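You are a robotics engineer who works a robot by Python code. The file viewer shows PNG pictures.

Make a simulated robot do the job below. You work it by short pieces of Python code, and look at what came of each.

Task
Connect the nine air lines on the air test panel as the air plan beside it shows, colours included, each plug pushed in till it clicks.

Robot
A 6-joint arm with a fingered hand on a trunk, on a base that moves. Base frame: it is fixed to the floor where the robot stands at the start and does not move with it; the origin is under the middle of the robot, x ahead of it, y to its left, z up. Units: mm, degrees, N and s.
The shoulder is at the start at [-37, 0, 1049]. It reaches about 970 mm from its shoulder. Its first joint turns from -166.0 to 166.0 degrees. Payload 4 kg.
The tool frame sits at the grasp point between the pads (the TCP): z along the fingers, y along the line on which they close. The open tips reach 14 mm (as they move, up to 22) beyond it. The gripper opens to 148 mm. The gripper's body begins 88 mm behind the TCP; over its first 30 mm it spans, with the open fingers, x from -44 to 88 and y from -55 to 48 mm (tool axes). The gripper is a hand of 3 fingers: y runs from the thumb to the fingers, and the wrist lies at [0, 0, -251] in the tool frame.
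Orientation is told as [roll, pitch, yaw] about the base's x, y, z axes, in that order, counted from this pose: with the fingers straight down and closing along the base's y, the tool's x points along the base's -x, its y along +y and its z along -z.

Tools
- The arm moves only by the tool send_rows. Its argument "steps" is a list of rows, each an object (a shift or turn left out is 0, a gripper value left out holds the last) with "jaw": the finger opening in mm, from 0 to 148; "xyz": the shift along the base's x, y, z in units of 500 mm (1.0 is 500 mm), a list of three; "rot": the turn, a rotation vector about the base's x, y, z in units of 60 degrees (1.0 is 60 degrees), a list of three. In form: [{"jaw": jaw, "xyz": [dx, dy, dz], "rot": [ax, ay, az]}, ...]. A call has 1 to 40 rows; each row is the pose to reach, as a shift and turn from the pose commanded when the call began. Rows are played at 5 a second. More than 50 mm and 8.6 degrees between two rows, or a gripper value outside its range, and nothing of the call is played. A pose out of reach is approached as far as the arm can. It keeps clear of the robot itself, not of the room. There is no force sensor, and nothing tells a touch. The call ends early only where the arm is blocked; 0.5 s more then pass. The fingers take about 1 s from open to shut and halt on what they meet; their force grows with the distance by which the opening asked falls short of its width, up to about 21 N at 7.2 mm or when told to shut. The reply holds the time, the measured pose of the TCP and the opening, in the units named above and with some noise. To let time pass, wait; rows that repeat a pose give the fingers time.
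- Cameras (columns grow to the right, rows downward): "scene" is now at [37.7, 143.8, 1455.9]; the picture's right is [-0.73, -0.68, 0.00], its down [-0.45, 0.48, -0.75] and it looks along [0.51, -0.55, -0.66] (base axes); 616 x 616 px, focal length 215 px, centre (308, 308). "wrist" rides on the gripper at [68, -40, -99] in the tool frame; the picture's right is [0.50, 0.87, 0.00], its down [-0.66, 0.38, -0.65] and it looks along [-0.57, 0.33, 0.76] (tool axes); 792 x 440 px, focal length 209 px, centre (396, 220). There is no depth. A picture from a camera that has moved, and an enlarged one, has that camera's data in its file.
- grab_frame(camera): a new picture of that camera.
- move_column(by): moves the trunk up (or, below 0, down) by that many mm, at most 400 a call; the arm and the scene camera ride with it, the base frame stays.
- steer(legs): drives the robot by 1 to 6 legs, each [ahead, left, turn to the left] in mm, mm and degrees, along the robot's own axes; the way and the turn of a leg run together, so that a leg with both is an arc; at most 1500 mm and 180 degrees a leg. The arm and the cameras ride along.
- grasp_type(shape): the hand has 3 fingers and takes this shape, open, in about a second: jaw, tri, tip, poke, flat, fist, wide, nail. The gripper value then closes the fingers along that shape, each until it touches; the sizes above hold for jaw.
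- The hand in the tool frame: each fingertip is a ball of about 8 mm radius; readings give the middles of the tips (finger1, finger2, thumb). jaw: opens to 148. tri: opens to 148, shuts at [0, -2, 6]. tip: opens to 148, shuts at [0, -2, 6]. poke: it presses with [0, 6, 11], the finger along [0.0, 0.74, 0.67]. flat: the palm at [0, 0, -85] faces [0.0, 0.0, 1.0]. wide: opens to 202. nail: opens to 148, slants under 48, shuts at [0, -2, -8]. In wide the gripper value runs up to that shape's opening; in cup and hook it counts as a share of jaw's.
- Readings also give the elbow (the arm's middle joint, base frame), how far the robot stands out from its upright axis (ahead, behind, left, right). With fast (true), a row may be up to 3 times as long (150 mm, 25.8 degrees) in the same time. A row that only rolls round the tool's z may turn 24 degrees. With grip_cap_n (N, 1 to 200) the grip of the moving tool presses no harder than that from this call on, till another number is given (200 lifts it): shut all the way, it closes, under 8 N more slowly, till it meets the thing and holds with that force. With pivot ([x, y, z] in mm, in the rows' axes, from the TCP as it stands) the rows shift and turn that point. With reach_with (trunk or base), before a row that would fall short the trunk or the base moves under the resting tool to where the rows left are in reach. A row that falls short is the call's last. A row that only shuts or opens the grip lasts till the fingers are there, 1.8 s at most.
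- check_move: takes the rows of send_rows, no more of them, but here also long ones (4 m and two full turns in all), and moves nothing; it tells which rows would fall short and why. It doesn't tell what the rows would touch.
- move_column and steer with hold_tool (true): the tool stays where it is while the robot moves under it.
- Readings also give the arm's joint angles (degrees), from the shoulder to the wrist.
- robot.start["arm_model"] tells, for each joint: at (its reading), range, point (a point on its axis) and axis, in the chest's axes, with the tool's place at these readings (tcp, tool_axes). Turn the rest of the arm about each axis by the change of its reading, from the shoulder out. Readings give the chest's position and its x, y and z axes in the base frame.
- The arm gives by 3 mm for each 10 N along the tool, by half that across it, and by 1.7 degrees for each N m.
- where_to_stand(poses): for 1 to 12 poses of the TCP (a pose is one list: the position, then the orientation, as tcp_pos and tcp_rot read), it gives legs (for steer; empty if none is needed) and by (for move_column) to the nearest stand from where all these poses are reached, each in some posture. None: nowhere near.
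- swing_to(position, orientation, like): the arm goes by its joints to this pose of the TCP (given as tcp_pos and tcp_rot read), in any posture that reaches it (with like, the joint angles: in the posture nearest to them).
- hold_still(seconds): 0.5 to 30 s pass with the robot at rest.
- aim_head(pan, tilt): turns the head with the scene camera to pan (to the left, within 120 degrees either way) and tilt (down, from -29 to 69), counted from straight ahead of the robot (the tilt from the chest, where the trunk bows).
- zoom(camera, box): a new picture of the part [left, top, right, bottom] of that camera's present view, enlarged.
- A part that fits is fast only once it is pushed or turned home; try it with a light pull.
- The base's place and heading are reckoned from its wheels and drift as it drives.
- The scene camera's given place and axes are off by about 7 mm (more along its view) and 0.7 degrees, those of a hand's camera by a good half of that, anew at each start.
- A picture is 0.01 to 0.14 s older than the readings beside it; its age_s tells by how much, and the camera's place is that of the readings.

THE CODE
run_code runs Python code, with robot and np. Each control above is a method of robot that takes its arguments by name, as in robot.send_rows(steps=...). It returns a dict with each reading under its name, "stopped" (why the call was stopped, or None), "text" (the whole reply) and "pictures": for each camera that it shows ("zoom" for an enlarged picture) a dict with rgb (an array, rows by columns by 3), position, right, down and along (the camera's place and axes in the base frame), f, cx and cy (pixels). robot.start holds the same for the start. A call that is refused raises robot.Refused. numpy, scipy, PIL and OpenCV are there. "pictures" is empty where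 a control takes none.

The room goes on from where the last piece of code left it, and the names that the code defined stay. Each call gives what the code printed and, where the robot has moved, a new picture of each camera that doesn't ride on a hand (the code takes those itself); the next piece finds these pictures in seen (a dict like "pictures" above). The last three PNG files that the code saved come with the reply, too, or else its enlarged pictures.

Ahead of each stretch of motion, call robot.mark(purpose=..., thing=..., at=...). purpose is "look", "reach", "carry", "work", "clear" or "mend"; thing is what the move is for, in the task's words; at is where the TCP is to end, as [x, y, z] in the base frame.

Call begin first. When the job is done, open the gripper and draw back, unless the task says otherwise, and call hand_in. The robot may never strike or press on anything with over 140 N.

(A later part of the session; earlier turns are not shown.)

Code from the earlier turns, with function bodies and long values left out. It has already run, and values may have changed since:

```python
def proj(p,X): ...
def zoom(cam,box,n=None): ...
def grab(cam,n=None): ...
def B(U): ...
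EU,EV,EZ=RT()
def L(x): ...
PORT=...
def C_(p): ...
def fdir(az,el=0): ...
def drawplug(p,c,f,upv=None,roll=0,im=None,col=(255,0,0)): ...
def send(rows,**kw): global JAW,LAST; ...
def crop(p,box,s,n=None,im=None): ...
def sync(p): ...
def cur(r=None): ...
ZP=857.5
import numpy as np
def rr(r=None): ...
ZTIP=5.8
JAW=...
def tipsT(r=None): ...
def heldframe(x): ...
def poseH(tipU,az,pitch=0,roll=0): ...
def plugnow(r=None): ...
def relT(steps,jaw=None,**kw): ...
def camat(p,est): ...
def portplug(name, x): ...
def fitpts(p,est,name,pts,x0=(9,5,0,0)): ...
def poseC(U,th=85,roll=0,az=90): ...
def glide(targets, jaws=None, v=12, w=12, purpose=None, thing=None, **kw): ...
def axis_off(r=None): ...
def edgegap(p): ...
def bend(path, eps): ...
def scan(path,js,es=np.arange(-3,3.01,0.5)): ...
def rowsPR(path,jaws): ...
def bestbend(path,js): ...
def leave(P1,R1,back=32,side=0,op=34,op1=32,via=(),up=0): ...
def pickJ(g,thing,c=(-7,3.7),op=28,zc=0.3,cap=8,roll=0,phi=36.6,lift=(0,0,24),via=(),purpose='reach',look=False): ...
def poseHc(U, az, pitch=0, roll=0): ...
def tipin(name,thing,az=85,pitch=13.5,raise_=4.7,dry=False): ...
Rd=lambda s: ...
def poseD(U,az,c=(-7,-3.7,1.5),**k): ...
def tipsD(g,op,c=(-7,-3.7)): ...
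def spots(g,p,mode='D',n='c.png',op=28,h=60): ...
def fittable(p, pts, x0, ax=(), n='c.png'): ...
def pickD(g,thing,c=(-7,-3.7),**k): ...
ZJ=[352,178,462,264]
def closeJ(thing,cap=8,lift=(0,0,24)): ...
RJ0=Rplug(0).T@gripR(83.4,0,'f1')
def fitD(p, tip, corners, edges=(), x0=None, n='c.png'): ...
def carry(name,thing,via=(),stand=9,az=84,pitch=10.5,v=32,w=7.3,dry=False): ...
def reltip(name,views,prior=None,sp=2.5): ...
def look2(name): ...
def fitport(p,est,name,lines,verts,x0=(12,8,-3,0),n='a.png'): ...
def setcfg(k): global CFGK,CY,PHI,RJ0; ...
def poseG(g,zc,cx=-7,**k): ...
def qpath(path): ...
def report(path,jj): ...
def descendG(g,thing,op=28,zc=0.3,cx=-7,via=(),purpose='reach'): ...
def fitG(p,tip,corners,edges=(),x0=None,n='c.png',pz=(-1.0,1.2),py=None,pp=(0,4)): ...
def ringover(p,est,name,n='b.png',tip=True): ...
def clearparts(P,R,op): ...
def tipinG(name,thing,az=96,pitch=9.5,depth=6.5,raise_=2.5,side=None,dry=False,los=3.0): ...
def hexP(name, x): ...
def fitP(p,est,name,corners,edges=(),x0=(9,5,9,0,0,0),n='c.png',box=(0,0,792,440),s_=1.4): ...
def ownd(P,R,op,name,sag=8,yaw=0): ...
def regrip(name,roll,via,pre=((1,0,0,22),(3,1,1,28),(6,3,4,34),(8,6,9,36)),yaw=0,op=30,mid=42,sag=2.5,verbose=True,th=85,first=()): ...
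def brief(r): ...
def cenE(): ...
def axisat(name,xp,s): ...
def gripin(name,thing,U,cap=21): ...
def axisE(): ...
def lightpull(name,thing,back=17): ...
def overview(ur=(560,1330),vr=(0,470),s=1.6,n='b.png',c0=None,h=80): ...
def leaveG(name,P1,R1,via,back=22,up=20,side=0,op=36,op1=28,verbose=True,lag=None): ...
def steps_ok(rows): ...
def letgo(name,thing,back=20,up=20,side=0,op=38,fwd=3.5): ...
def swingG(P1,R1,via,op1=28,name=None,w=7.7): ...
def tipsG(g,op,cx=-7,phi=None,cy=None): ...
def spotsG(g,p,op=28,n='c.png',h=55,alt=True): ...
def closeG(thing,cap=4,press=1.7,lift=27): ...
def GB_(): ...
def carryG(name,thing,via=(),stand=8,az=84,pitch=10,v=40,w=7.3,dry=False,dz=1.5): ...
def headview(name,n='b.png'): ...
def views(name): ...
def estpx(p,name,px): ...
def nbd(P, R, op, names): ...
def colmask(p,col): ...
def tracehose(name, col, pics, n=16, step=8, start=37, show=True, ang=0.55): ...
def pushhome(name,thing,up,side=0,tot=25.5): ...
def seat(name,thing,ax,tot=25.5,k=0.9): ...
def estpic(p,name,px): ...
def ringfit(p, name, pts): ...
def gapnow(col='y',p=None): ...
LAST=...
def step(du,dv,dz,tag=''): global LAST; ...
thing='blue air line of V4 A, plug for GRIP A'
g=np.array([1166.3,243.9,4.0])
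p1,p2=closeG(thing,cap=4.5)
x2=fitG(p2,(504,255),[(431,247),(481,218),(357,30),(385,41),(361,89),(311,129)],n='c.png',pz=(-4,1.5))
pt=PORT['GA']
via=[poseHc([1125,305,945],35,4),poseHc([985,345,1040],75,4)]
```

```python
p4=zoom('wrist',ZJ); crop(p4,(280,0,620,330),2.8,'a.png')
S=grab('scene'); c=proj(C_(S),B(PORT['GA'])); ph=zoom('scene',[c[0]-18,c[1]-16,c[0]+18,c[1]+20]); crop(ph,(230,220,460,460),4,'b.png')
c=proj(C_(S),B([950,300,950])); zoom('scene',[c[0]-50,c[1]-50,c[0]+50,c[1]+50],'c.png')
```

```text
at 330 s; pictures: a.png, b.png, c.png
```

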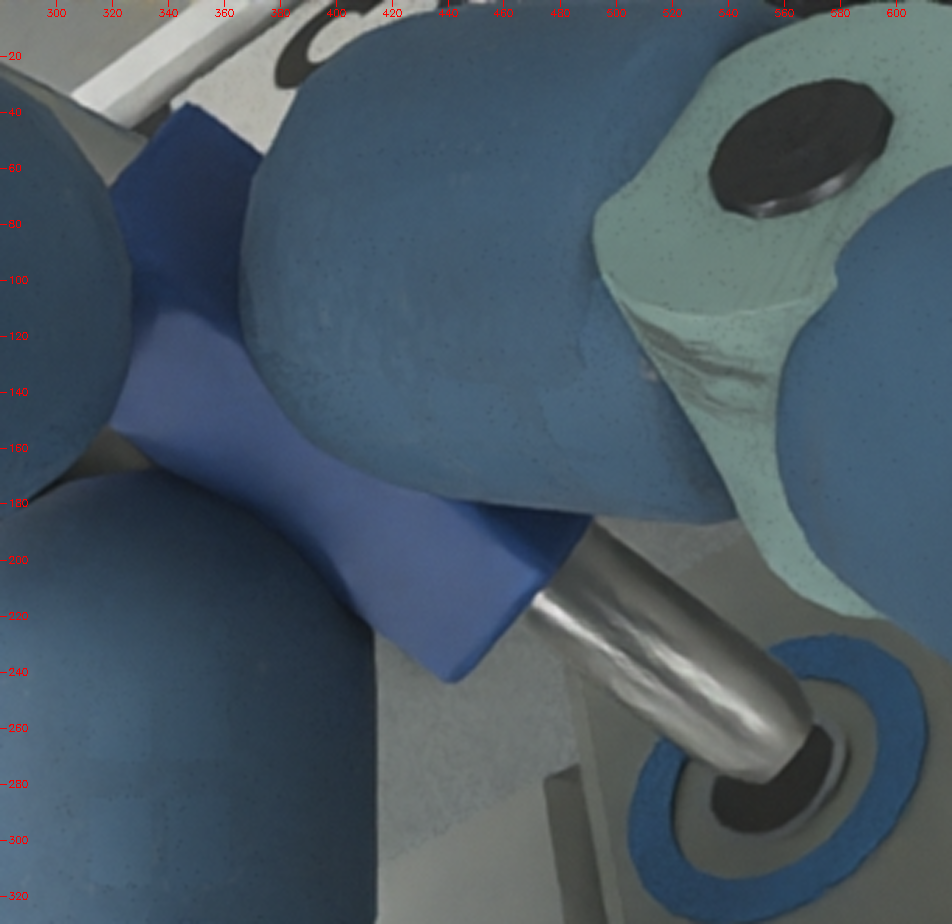

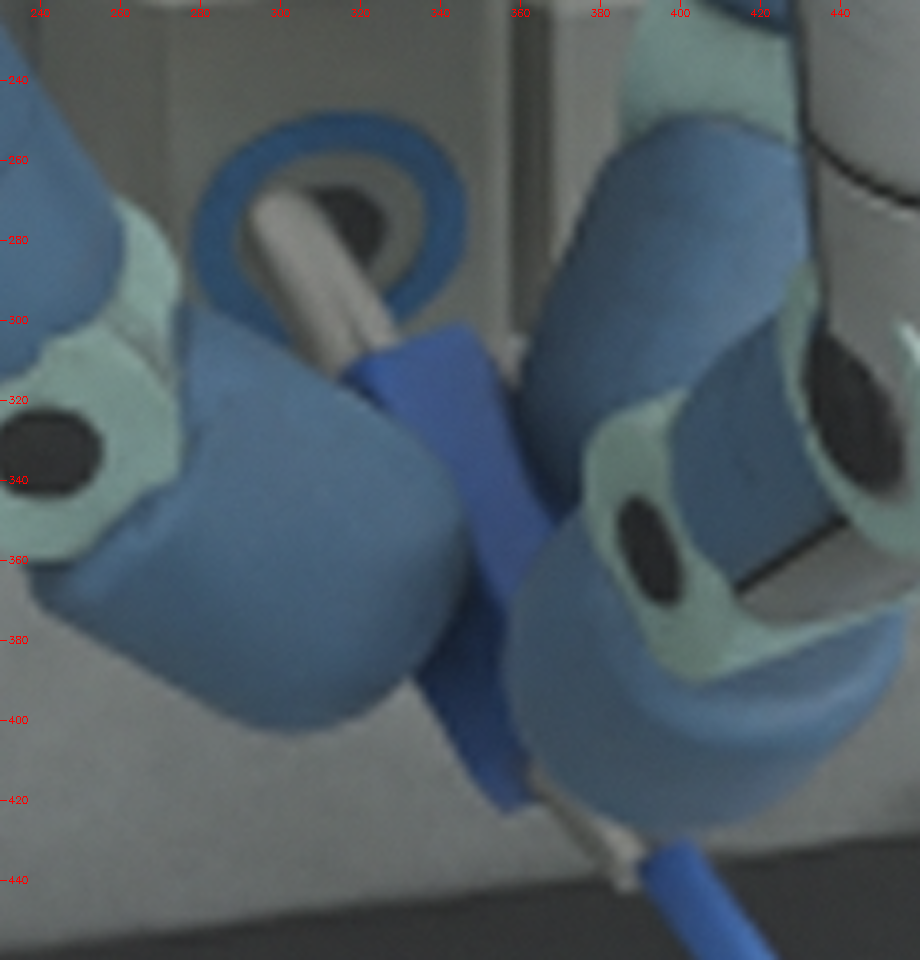

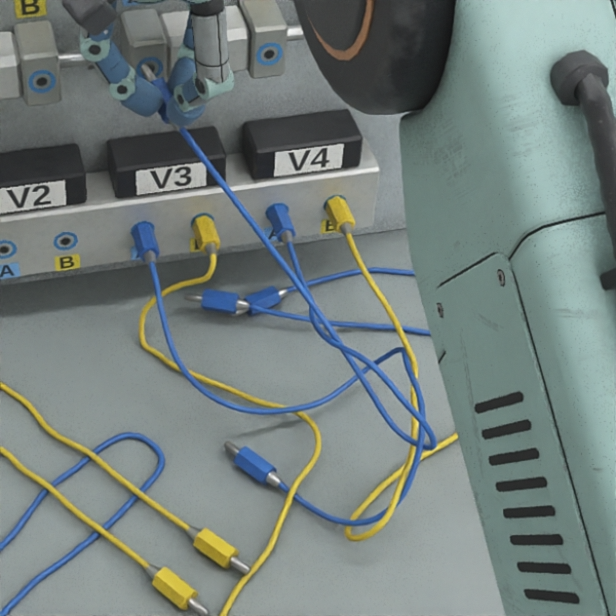

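```python
x0,y0=c[0]-50,c[1]-50; k=100/616
pt1=zoom('scene',[x0+280*k,y0+290*k,x0+480*k,y0+560*k]); crop(pt1,(60,0,560,616),1.7,'a.png')
Wd=grab('wrist','b.png')
```

```text
at 333 s; pictures: a.png, b.png
```

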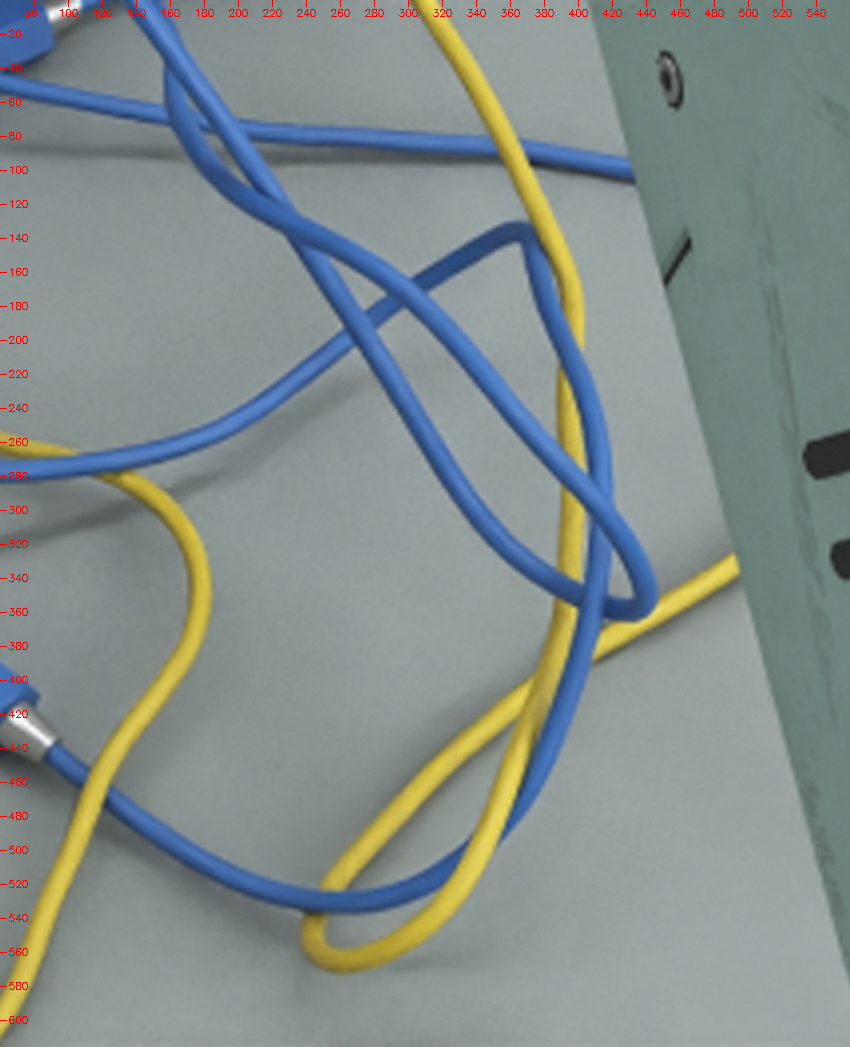

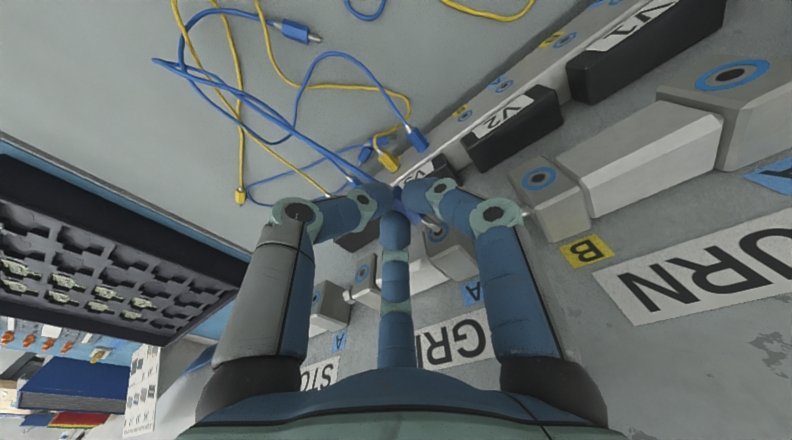

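```python
P,R=cur()
T_=[(P-EV*20,R),poseG([990,340,65],178),poseG([1115,290,22],85),poseG([1150,245,-2],30),poseG([1150,243,-3],9)]
path,jj=glide(T_,v=42,w=7.5,dry=True); report(path,8)
robot.mark(purpose='mend',thing=thing,at=L(T_[-1][0]))
send(rowsPR(path,JAW)); print(rr(),tipsT()[:,2])
p4=zoom('wrist',ZJ); crop(p4,(230,0,620,330),2.5,'a.png'); grab('wrist','b.png');
```

```text
15 rows {'panel': 28.8, 'cam': 102.6, 'seated': 96.2, 'table': 8.2} q [ 17.  36.  68.   1.  38. -17.] [44. 46. 92.  6. 68. 41.] end [44. 46. 92.  6. 38. 41.]
stop None t 336.6 cen [1142.1  238.9  868.7] op 15.1 q [44, 46, 0, 92, 6, 38, 41]
('r', array([13.9, 12.3, 11.8]), 'z', array([4.2, 5.3, 3.8]), 'op', 15.1) [869.5 868.3 869.9]
at 337 s; pictures: scene, a.png, b.png
```

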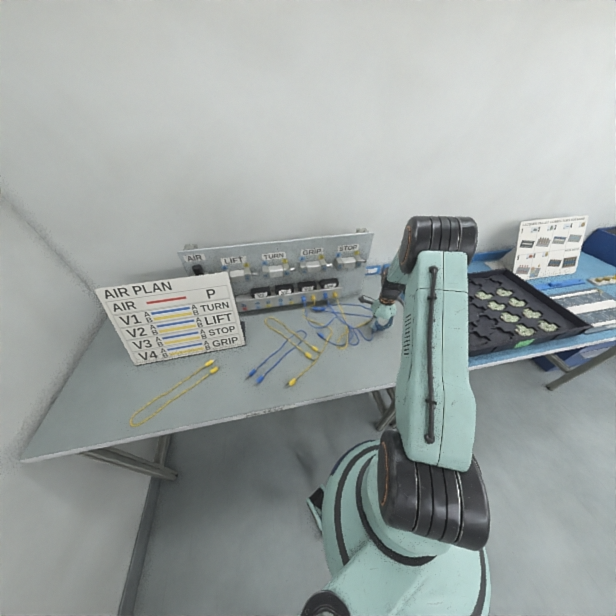

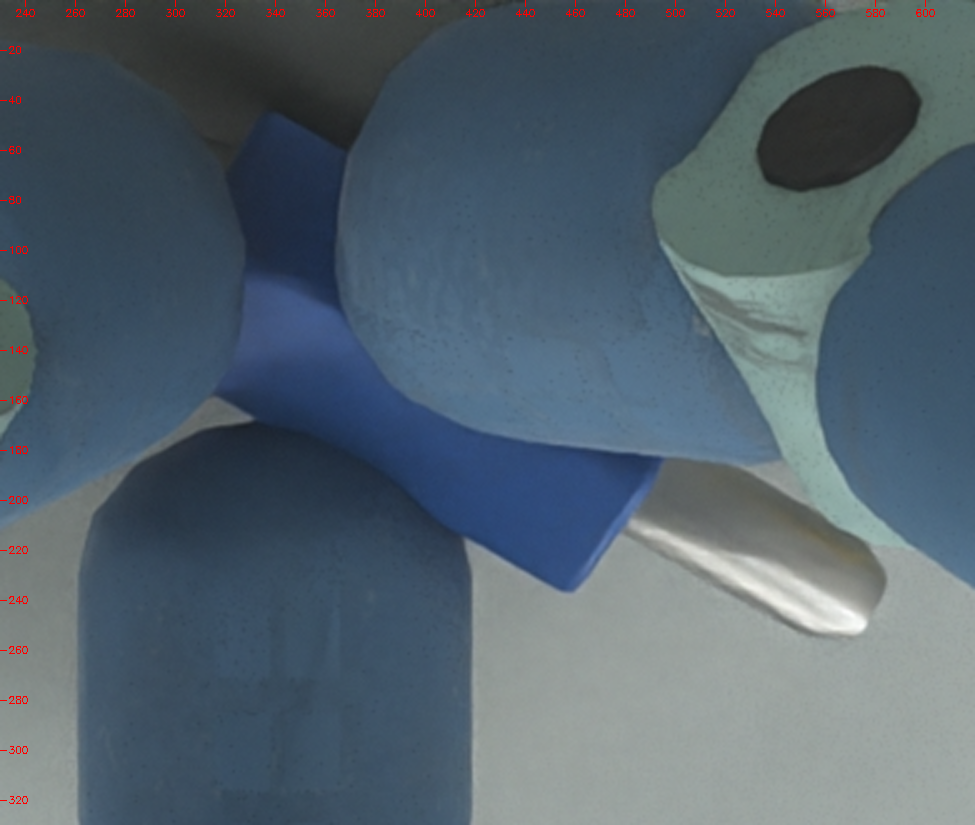

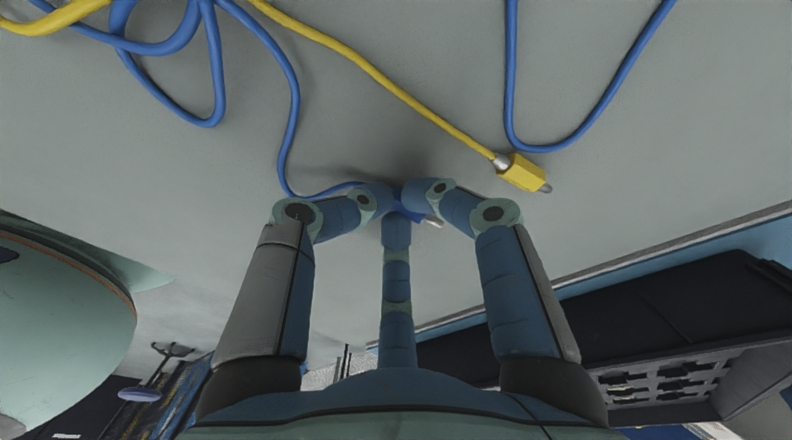

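```python
relT([(0,0,-2.5),(0,0,-3),(0,0,4),(0,0,16),(0,0,24)],[5,24,30,30,30])
ph=overview((760,1260),(40,470),2.2,c0=[1000,270,860],h=62)
W_=grab('wrist','c.png'); p=zoom('wrist',[306,130,486,230],'a.png'); sync(p)
```

```text
stop None t 338.7 cen [1139.9  240.3  890.8] op 30.5 q [44, 43, 0, 93, 6, 40, 41]
at 339 s; pictures: scene, b.png, c.png, a.png
```

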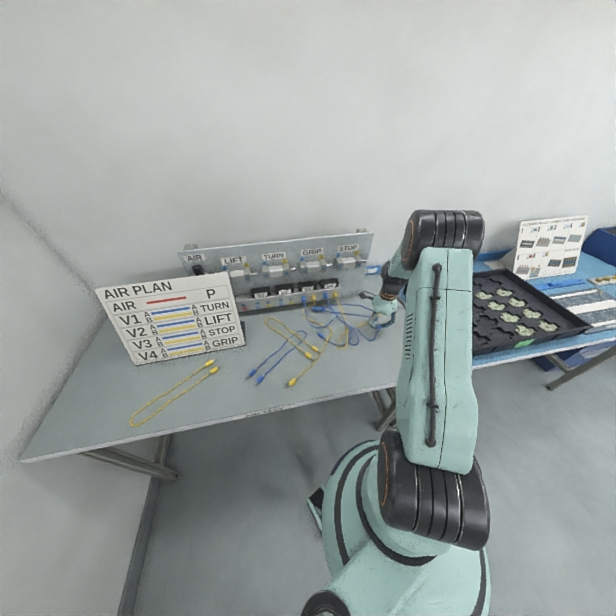

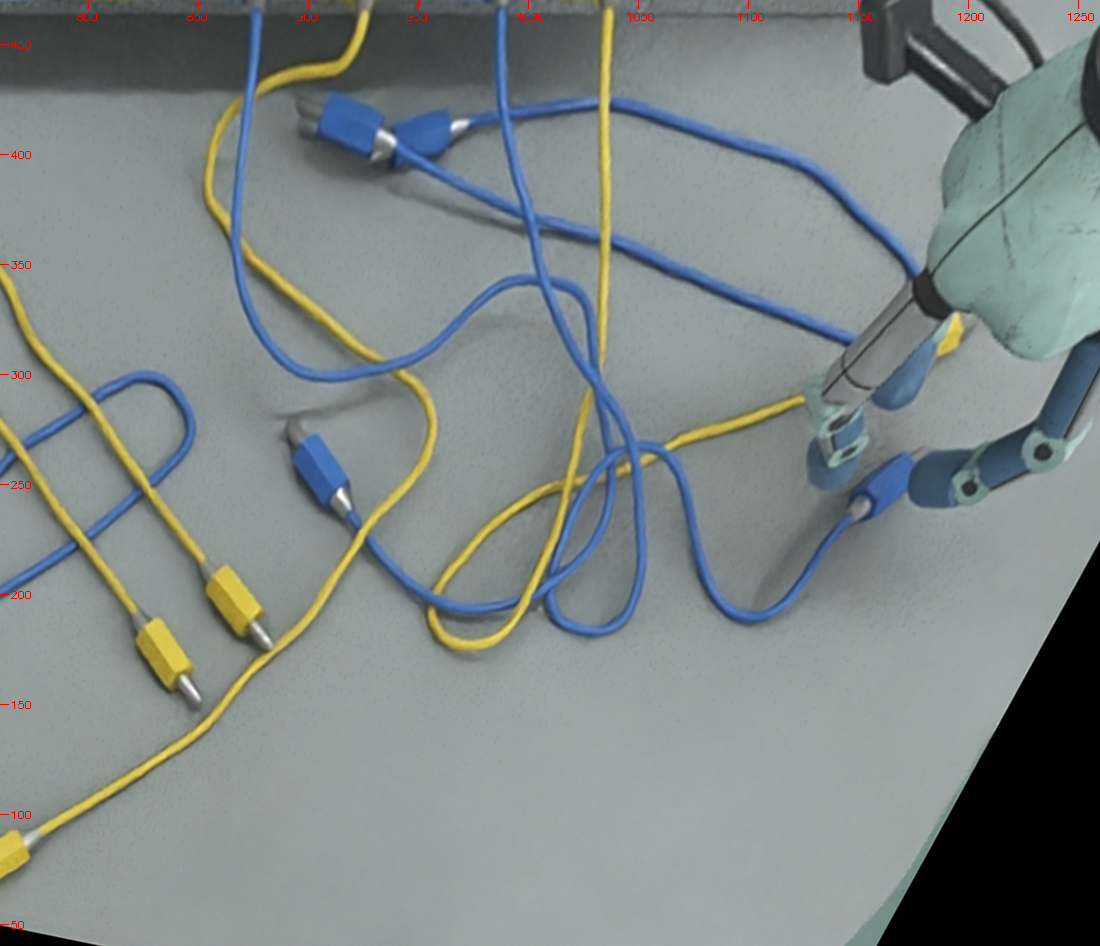

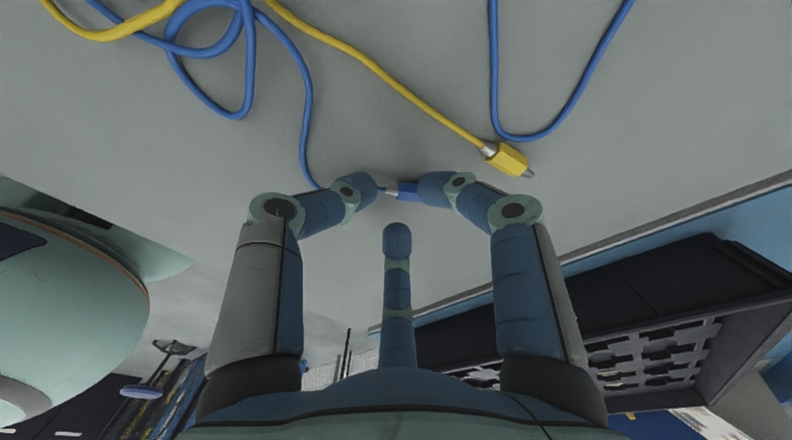

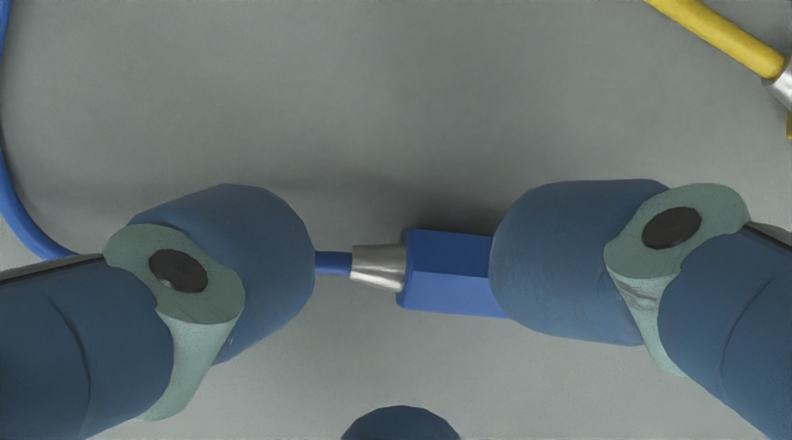

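```python
g=fittable(p,[(408,229),(414,270),(404,309)],[1157,247,52],ax=[((352,264),-22.5)],n='c.png')
glide([poseG(g,26)],[28],v=30,w=7.5,purpose='mend',thing=thing)
p=zoom('wrist',[326,130,486,240]); sync(p); crop(p,(200,60,560,400),2.6,'a.png',im=drawplug(C_(p),B([g[0],g[1],ZP]),fdir(g[2])))
```

```text
plug [1157.8  242.8   44.5   -0.1] res 3.2
stop None t 340.8 cen [1157.5  235.2  885. ] op 29.1 q [46, 44, 0, 92, 6, 40, -8]
at 341 s; pictures: scene, c.png, a.png
```

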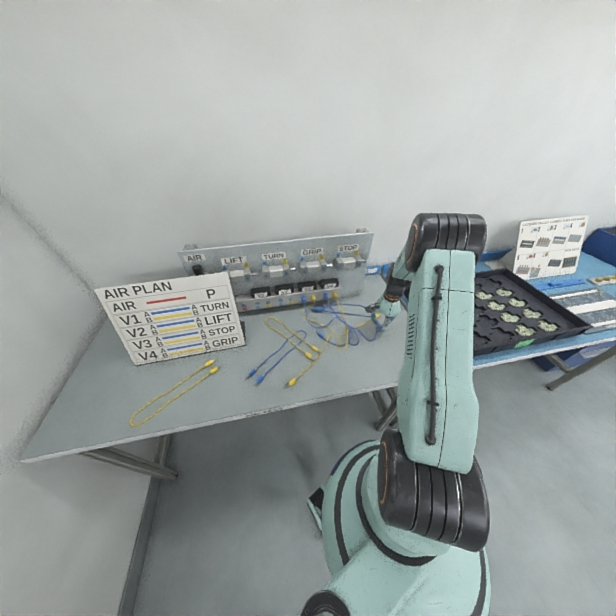

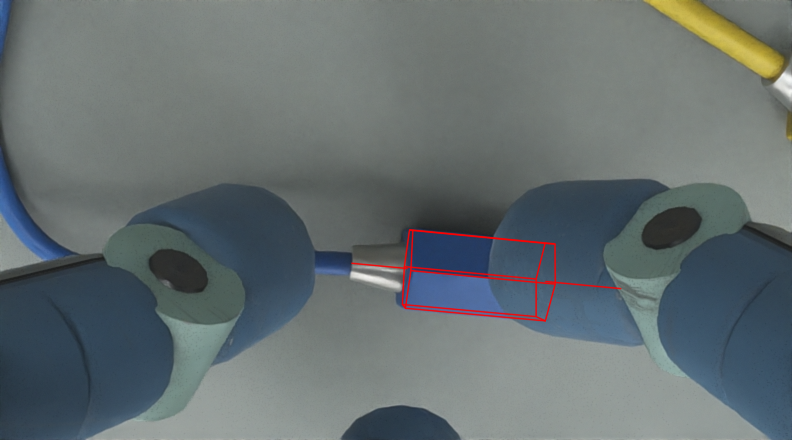

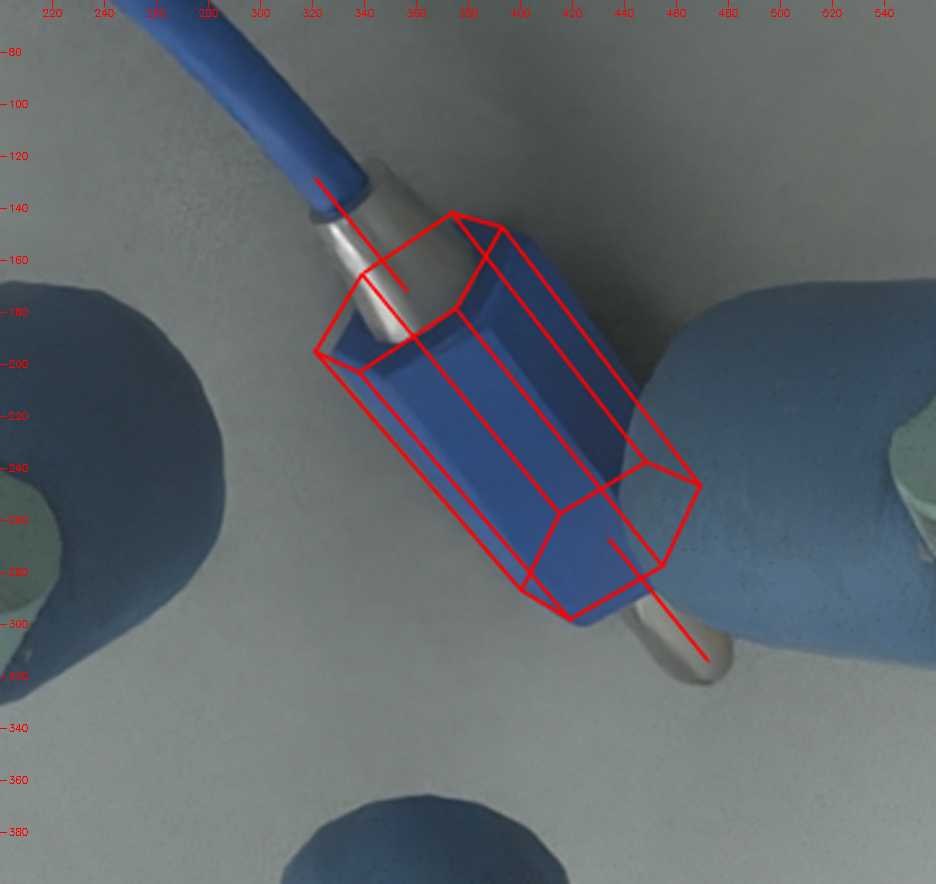

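```python
g=fittable(p,[(328,193),(346,205),(386,184),(404,151),(424,301),(406,290)],g,ax=[((470,311),24.5),((333,133),-22.5)],n='c.png')
T_=[poseG(g,12,-6.3),poseG(g,1.2,-6.3)]
glide(T_,[27,27],v=14,purpose='mend',thing=thing); print(rr(),tipsT()[:,2].round(1))
pa=zoom('wrist',ZJ)
r=send([dict(jaw=3),dict(jaw=3),dict(jaw=3)],grip_cap_n=10); print(rr(),tipsT()[:,2].round(1))
pb=zoom('wrist',ZJ)
crop(pa,GB_(),3,'a.png'); crop(pb,GB_(),3,'b.png')
```

```text
plug [1158.2  244.2   42.9    2. ] res 2.9
stop None t 342.0 cen [1156.2  237.6  860.2] op 29.4 q [46, 47, 0, 91, 6, 38, -6]
('r', array([21.6, 22. , 22.2]), 'z', array([5.6, 4.6, 5.8]), 'op', 29.4) [859.6 860.6 859.4]
stop None t 343.1 cen [1156.2  237.4  859.8] op 19.3 q [46, 47, 0, 91, 6, 38, -6]
('r', array([17.1, 10.9, 14.8]), 'z', array([5.1, 2.6, 5.2]), 'op', 19.3) [859.7 862.2 859.6]
at 343 s; pictures: scene, c.png, a.png, b.png
```

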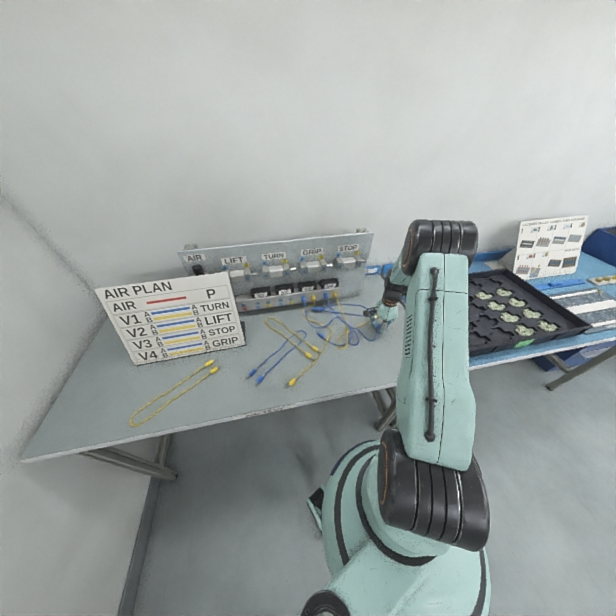

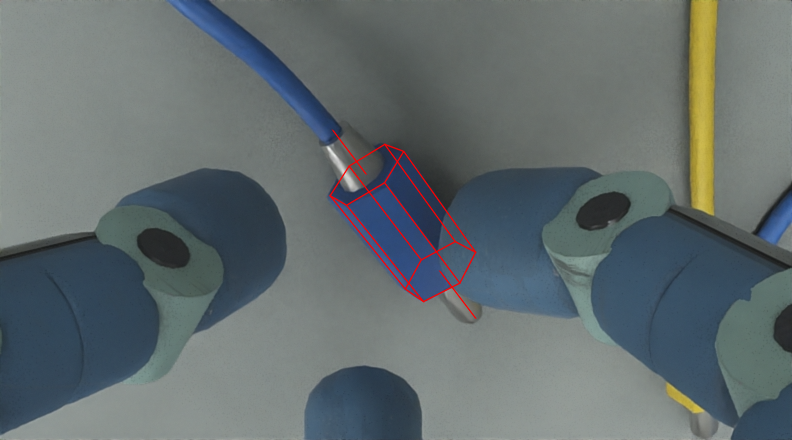

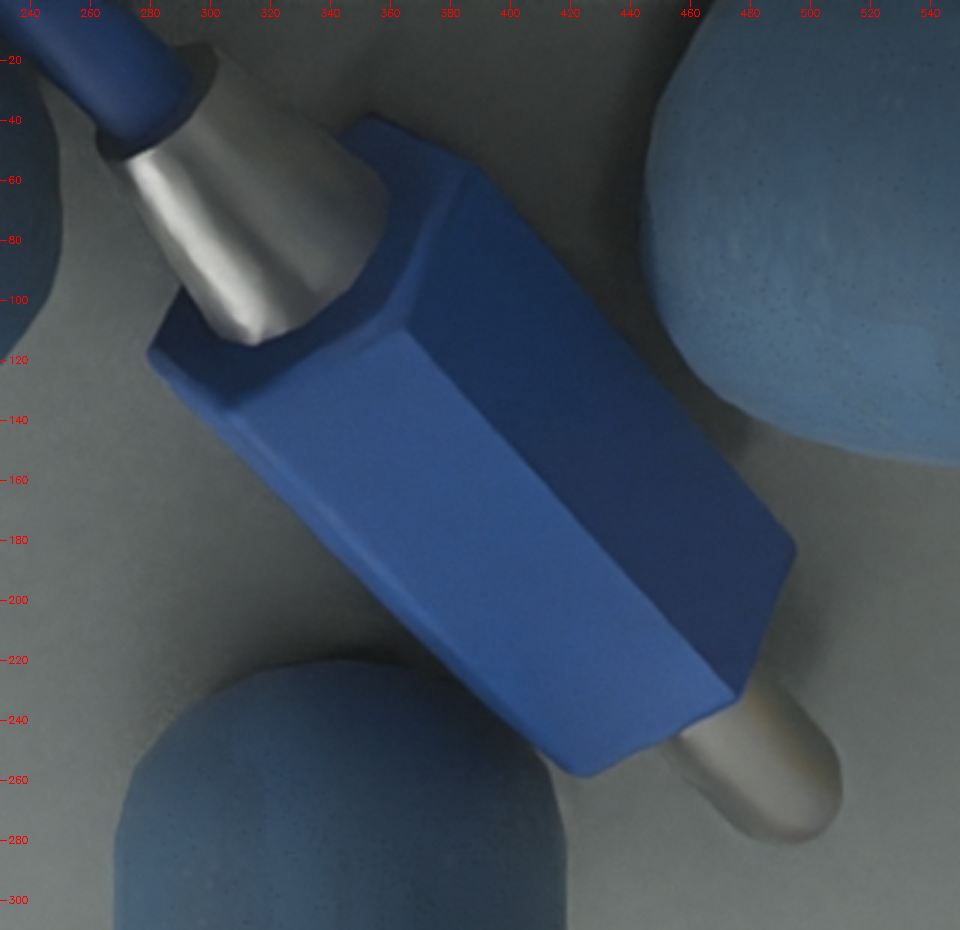

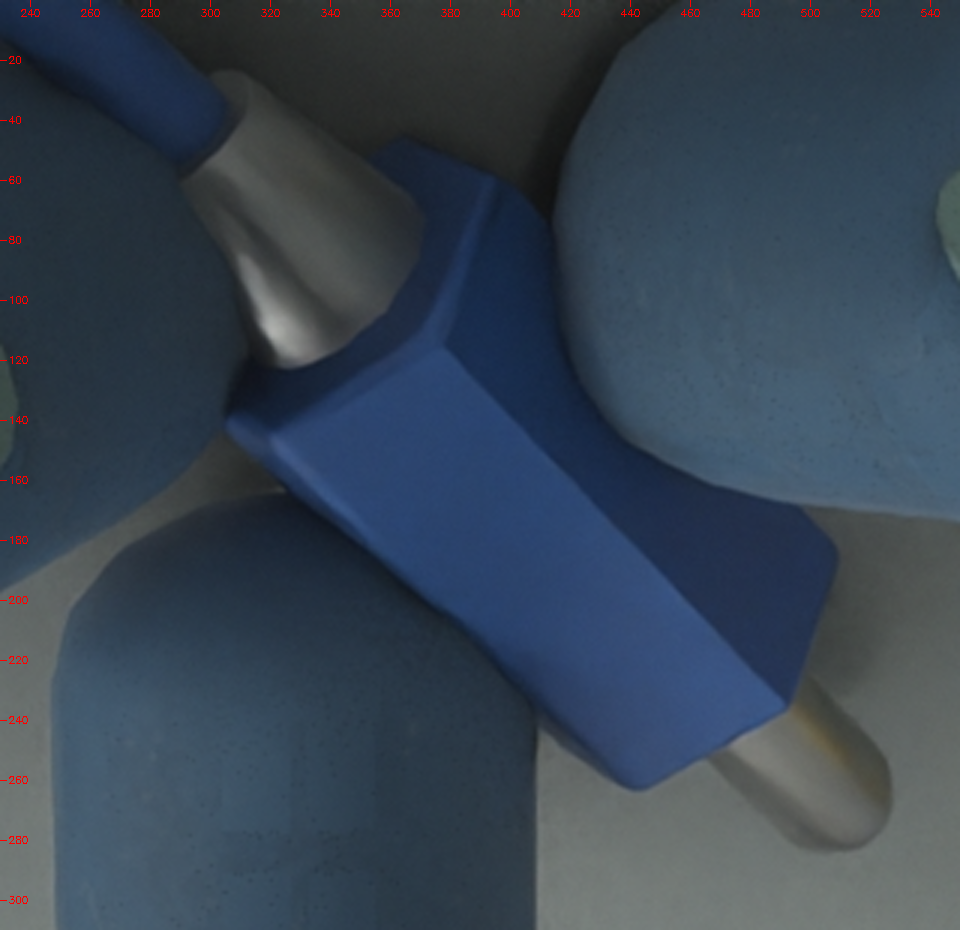

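```python
robot.mark(purpose='carry',thing=thing,at=L(cur()[0]+EZ*26))
relT([(0,0,z) for z in (1,2,3.2,5,9,17,24)],3); print(rr(),tipsT()[:,2].round(1))
p2=zoom('wrist',ZJ); crop(p2,GB_(),3,'a.png')
```

```text
stop None t 345.3 cen [1156.2  238.2  881.7] op 14.1 q [46, 45, 0, 91, 6, 40, -5]
('r', array([16.3, 10.7, 10.9]), 'z', array([5.4, 4. , 3.8]), 'op', 14.1) [881.3 882.7 882.9]
at 345 s; pictures: scene, a.png
```

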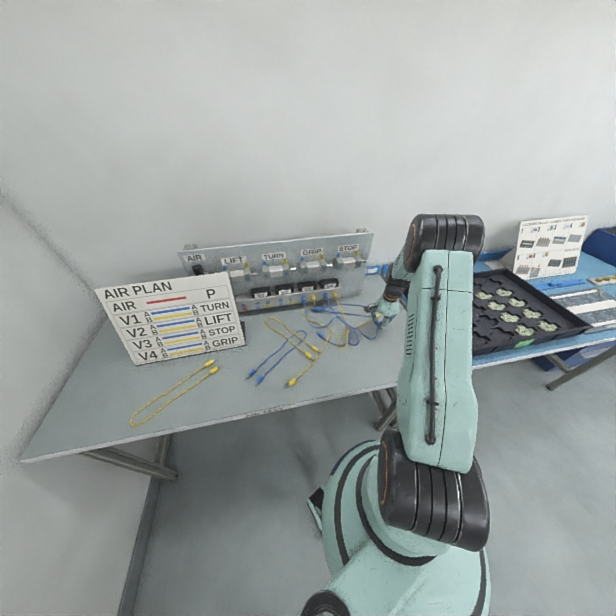

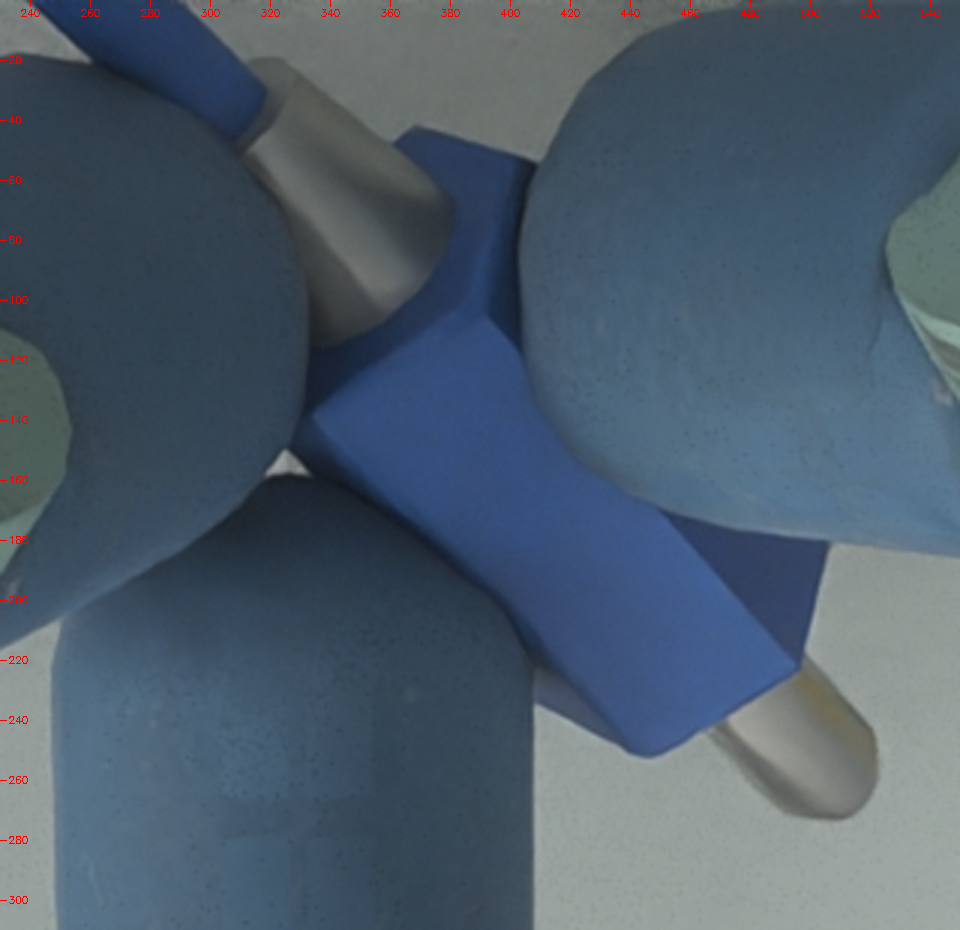

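```python
x2=fitG(p2,(503,255),[(447,252),(497,222),(368,42),(405,53),(390,103),(334,138)],n='c.png',pz=(-3,2),pp=(-3,8),py=(4,1.5))
print(LAST['fingertips'],(np.array(LAST['fingertips'])-[0,0,ZTIP])@RJ0.T)
```

```text
in hand [ 8.5  4.1 -4.1 -0.7 -4.9 -7.4] tip [36.4  3.7 -6.5] cost 2.7
[[13.2, 9.5, 5.4], [-10.4, 2.4, 4.0], [0.5, -10.9, 3.8]] [[  3.5  15.9   0.4]
 [  6.3  -8.6   1.8]
 [-10.2  -3.9   2. ]]
at 345 s; pictures: c.png
```

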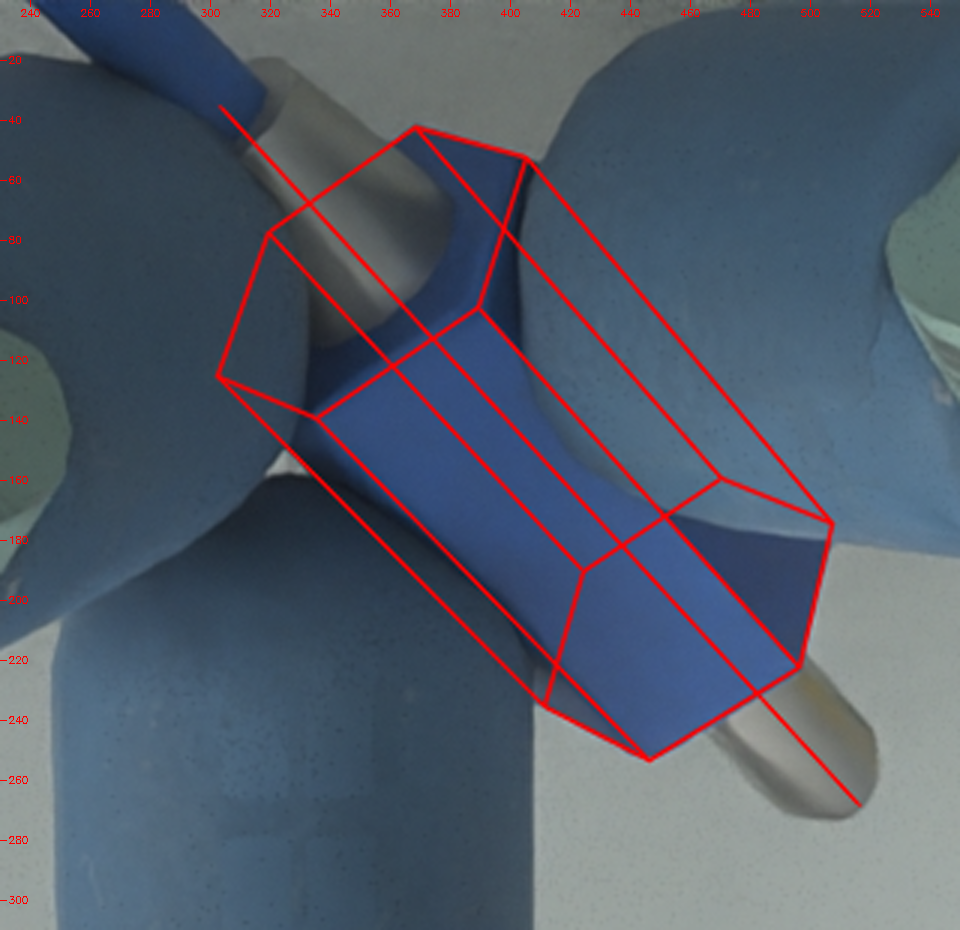

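```python
HT,HR=heldframe(x2); print(plugnow())
via=[poseHc([1100,295,950],58,12),poseHc([985,335,1060],88,20),poseHc([880,345,1125],102,20)]
carryG('GA',thing,via,az=90,pitch=1,dry=True)
p3=carryG('GA',thing,via,az=90,pitch=1)
```

```text
(array([1180.5,  265.6,  874.4]), np.float64(41.9), np.float64(-5.0))
16 rows {'panel': 14.4, 'cam': 129.5, 'seated': 99.0, 'table': 31.7} q [ 17.  17.  68.  -4.  23. -43.] [ 44.  43. 105.  12.  64.  -3.] end [ 17.  38.  68.   1.  64. -21.]
tip v max 414.0
every row is in reach
fingertips at the last pose, as now bent (base frame): [[533.0, -605.0, 1072.0], [528.0, -628.0, 1073.0], [514.0, -619.0, 1071.0]]
16 rows {'panel': 14.4, 'cam': 129.5, 'seated': 99.0, 'table': 31.7} q [ 17.  17.  68.  -4.  23. -43.] [ 44.  43. 105.  12.  64.  -3.] end [ 17.  38.  68.   1.  64. -21.]
tip v max 414.0
stop None t 349.0 cen [ 874.8  375.2 1071.1] op 12.8 q [17, 37, 0, 68, 2, 64, -21]
('r', array([16.3,  9.3, 10.2]), 'z', array([5.4, 3. , 4.2]), 'op', 12.8)
GA [-1.4  0.   1. ] 0.82 0.59
TB [-1.2 -0.   1.1] 0.84 0.74
GB [-1.5  0.   0.8] 0.83 0.61
SA [-1.8 -0.  -6. ] 0.07 0.01
fix (table axes) [ 1.3 -0.3 -0.6] [-0.1  0.   0. ] cost 0.3
(array([ 871.8,  411.9, 1067.2]), np.float64(90.0), np.float64(1.2))
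at 349 s; pictures: scene, a.png, b.png
```

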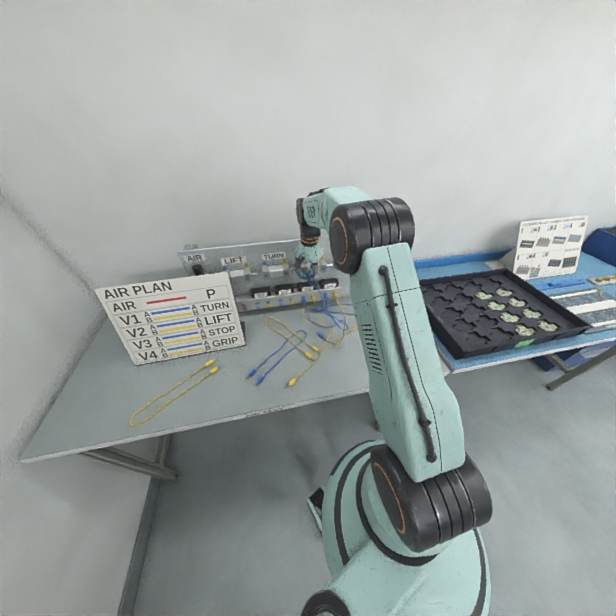

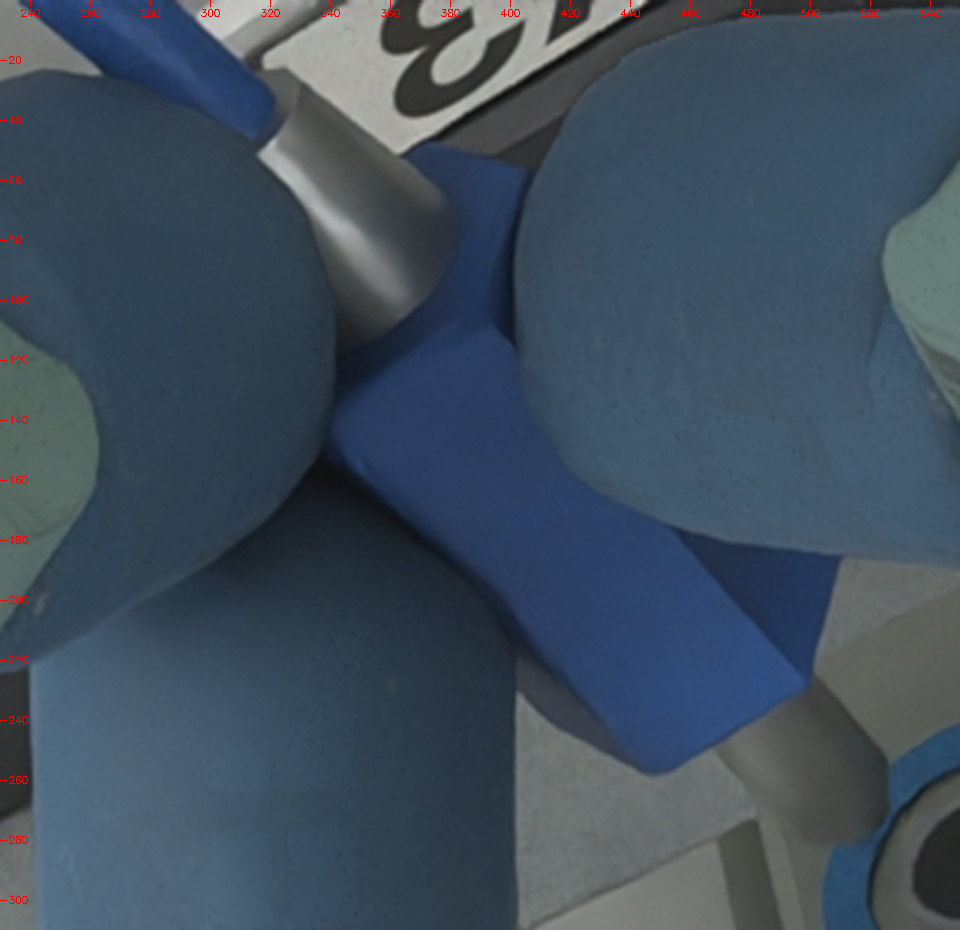

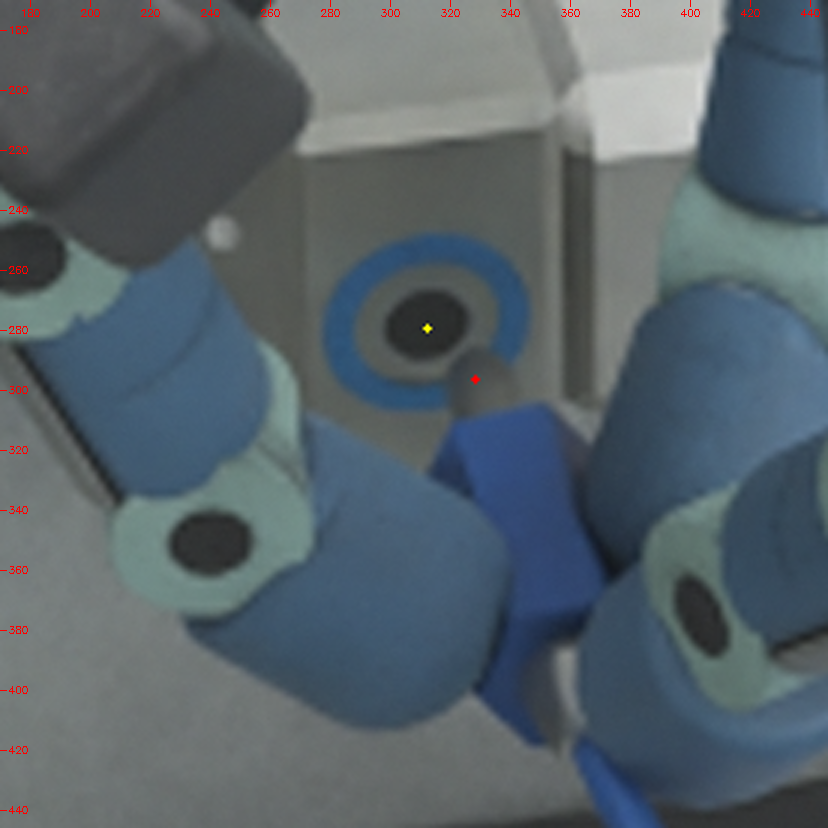

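```python
x3=fitG(p3,(507,263),[(448,258),(500,228),(372,47),(407,55),(394,107),(340,143)],n='c.png',pz=(-4,1.5),pp=(-4,6),py=(4,1.5))
HT,HR=heldframe(x3); print(plugnow())
S=grab('scene'); c=proj(C_(S),B(PORT['GA'])); ph=zoom('scene',[c[0]-18,c[1]-16,c[0]+18,c[1]+20]); q=C_(ph); P,R=cur()
print('head: nose end',proj(q,P+R@(HT-3*HR[:,0])),'port',proj(q,B(pt)))
tipinG('GA',thing,az=90,pitch=0.5,depth=8.5,raise_=0.3)
pw=views('GA')
```

```text
in hand [ 9.1  4.1 -3.6 -1.  -3.9 -8.3] tip [37.1  3.6 -5.5] cost 3.5
(array([ 871.9,  412.5, 1068.2]), np.float64(89.7), np.float64(2.3))
head: nose end [329.9 298.5] port [312.1 278.8]
sight [ 0.3  0.7 -0.7] (np.float64(-0.3), np.float64(-1.5), np.float64(19.4)) from [ 2.1 -9.3  2.5]
stop None t 350.8 cen [ 873.2  391.5 1069.4] op 12.7 q [17, 42, 0, 59, 1, 69, -21]
('r', array([14.6,  9.1, 11.3]), 'z', array([4.8, 2.3, 4.3]), 'op', 12.7) (array([ 868.9,  428.9, 1065.9]), np.float64(90.2), np.float64(0.5))
at 351 s; pictures: scene, c.png, a.png, b.png
```

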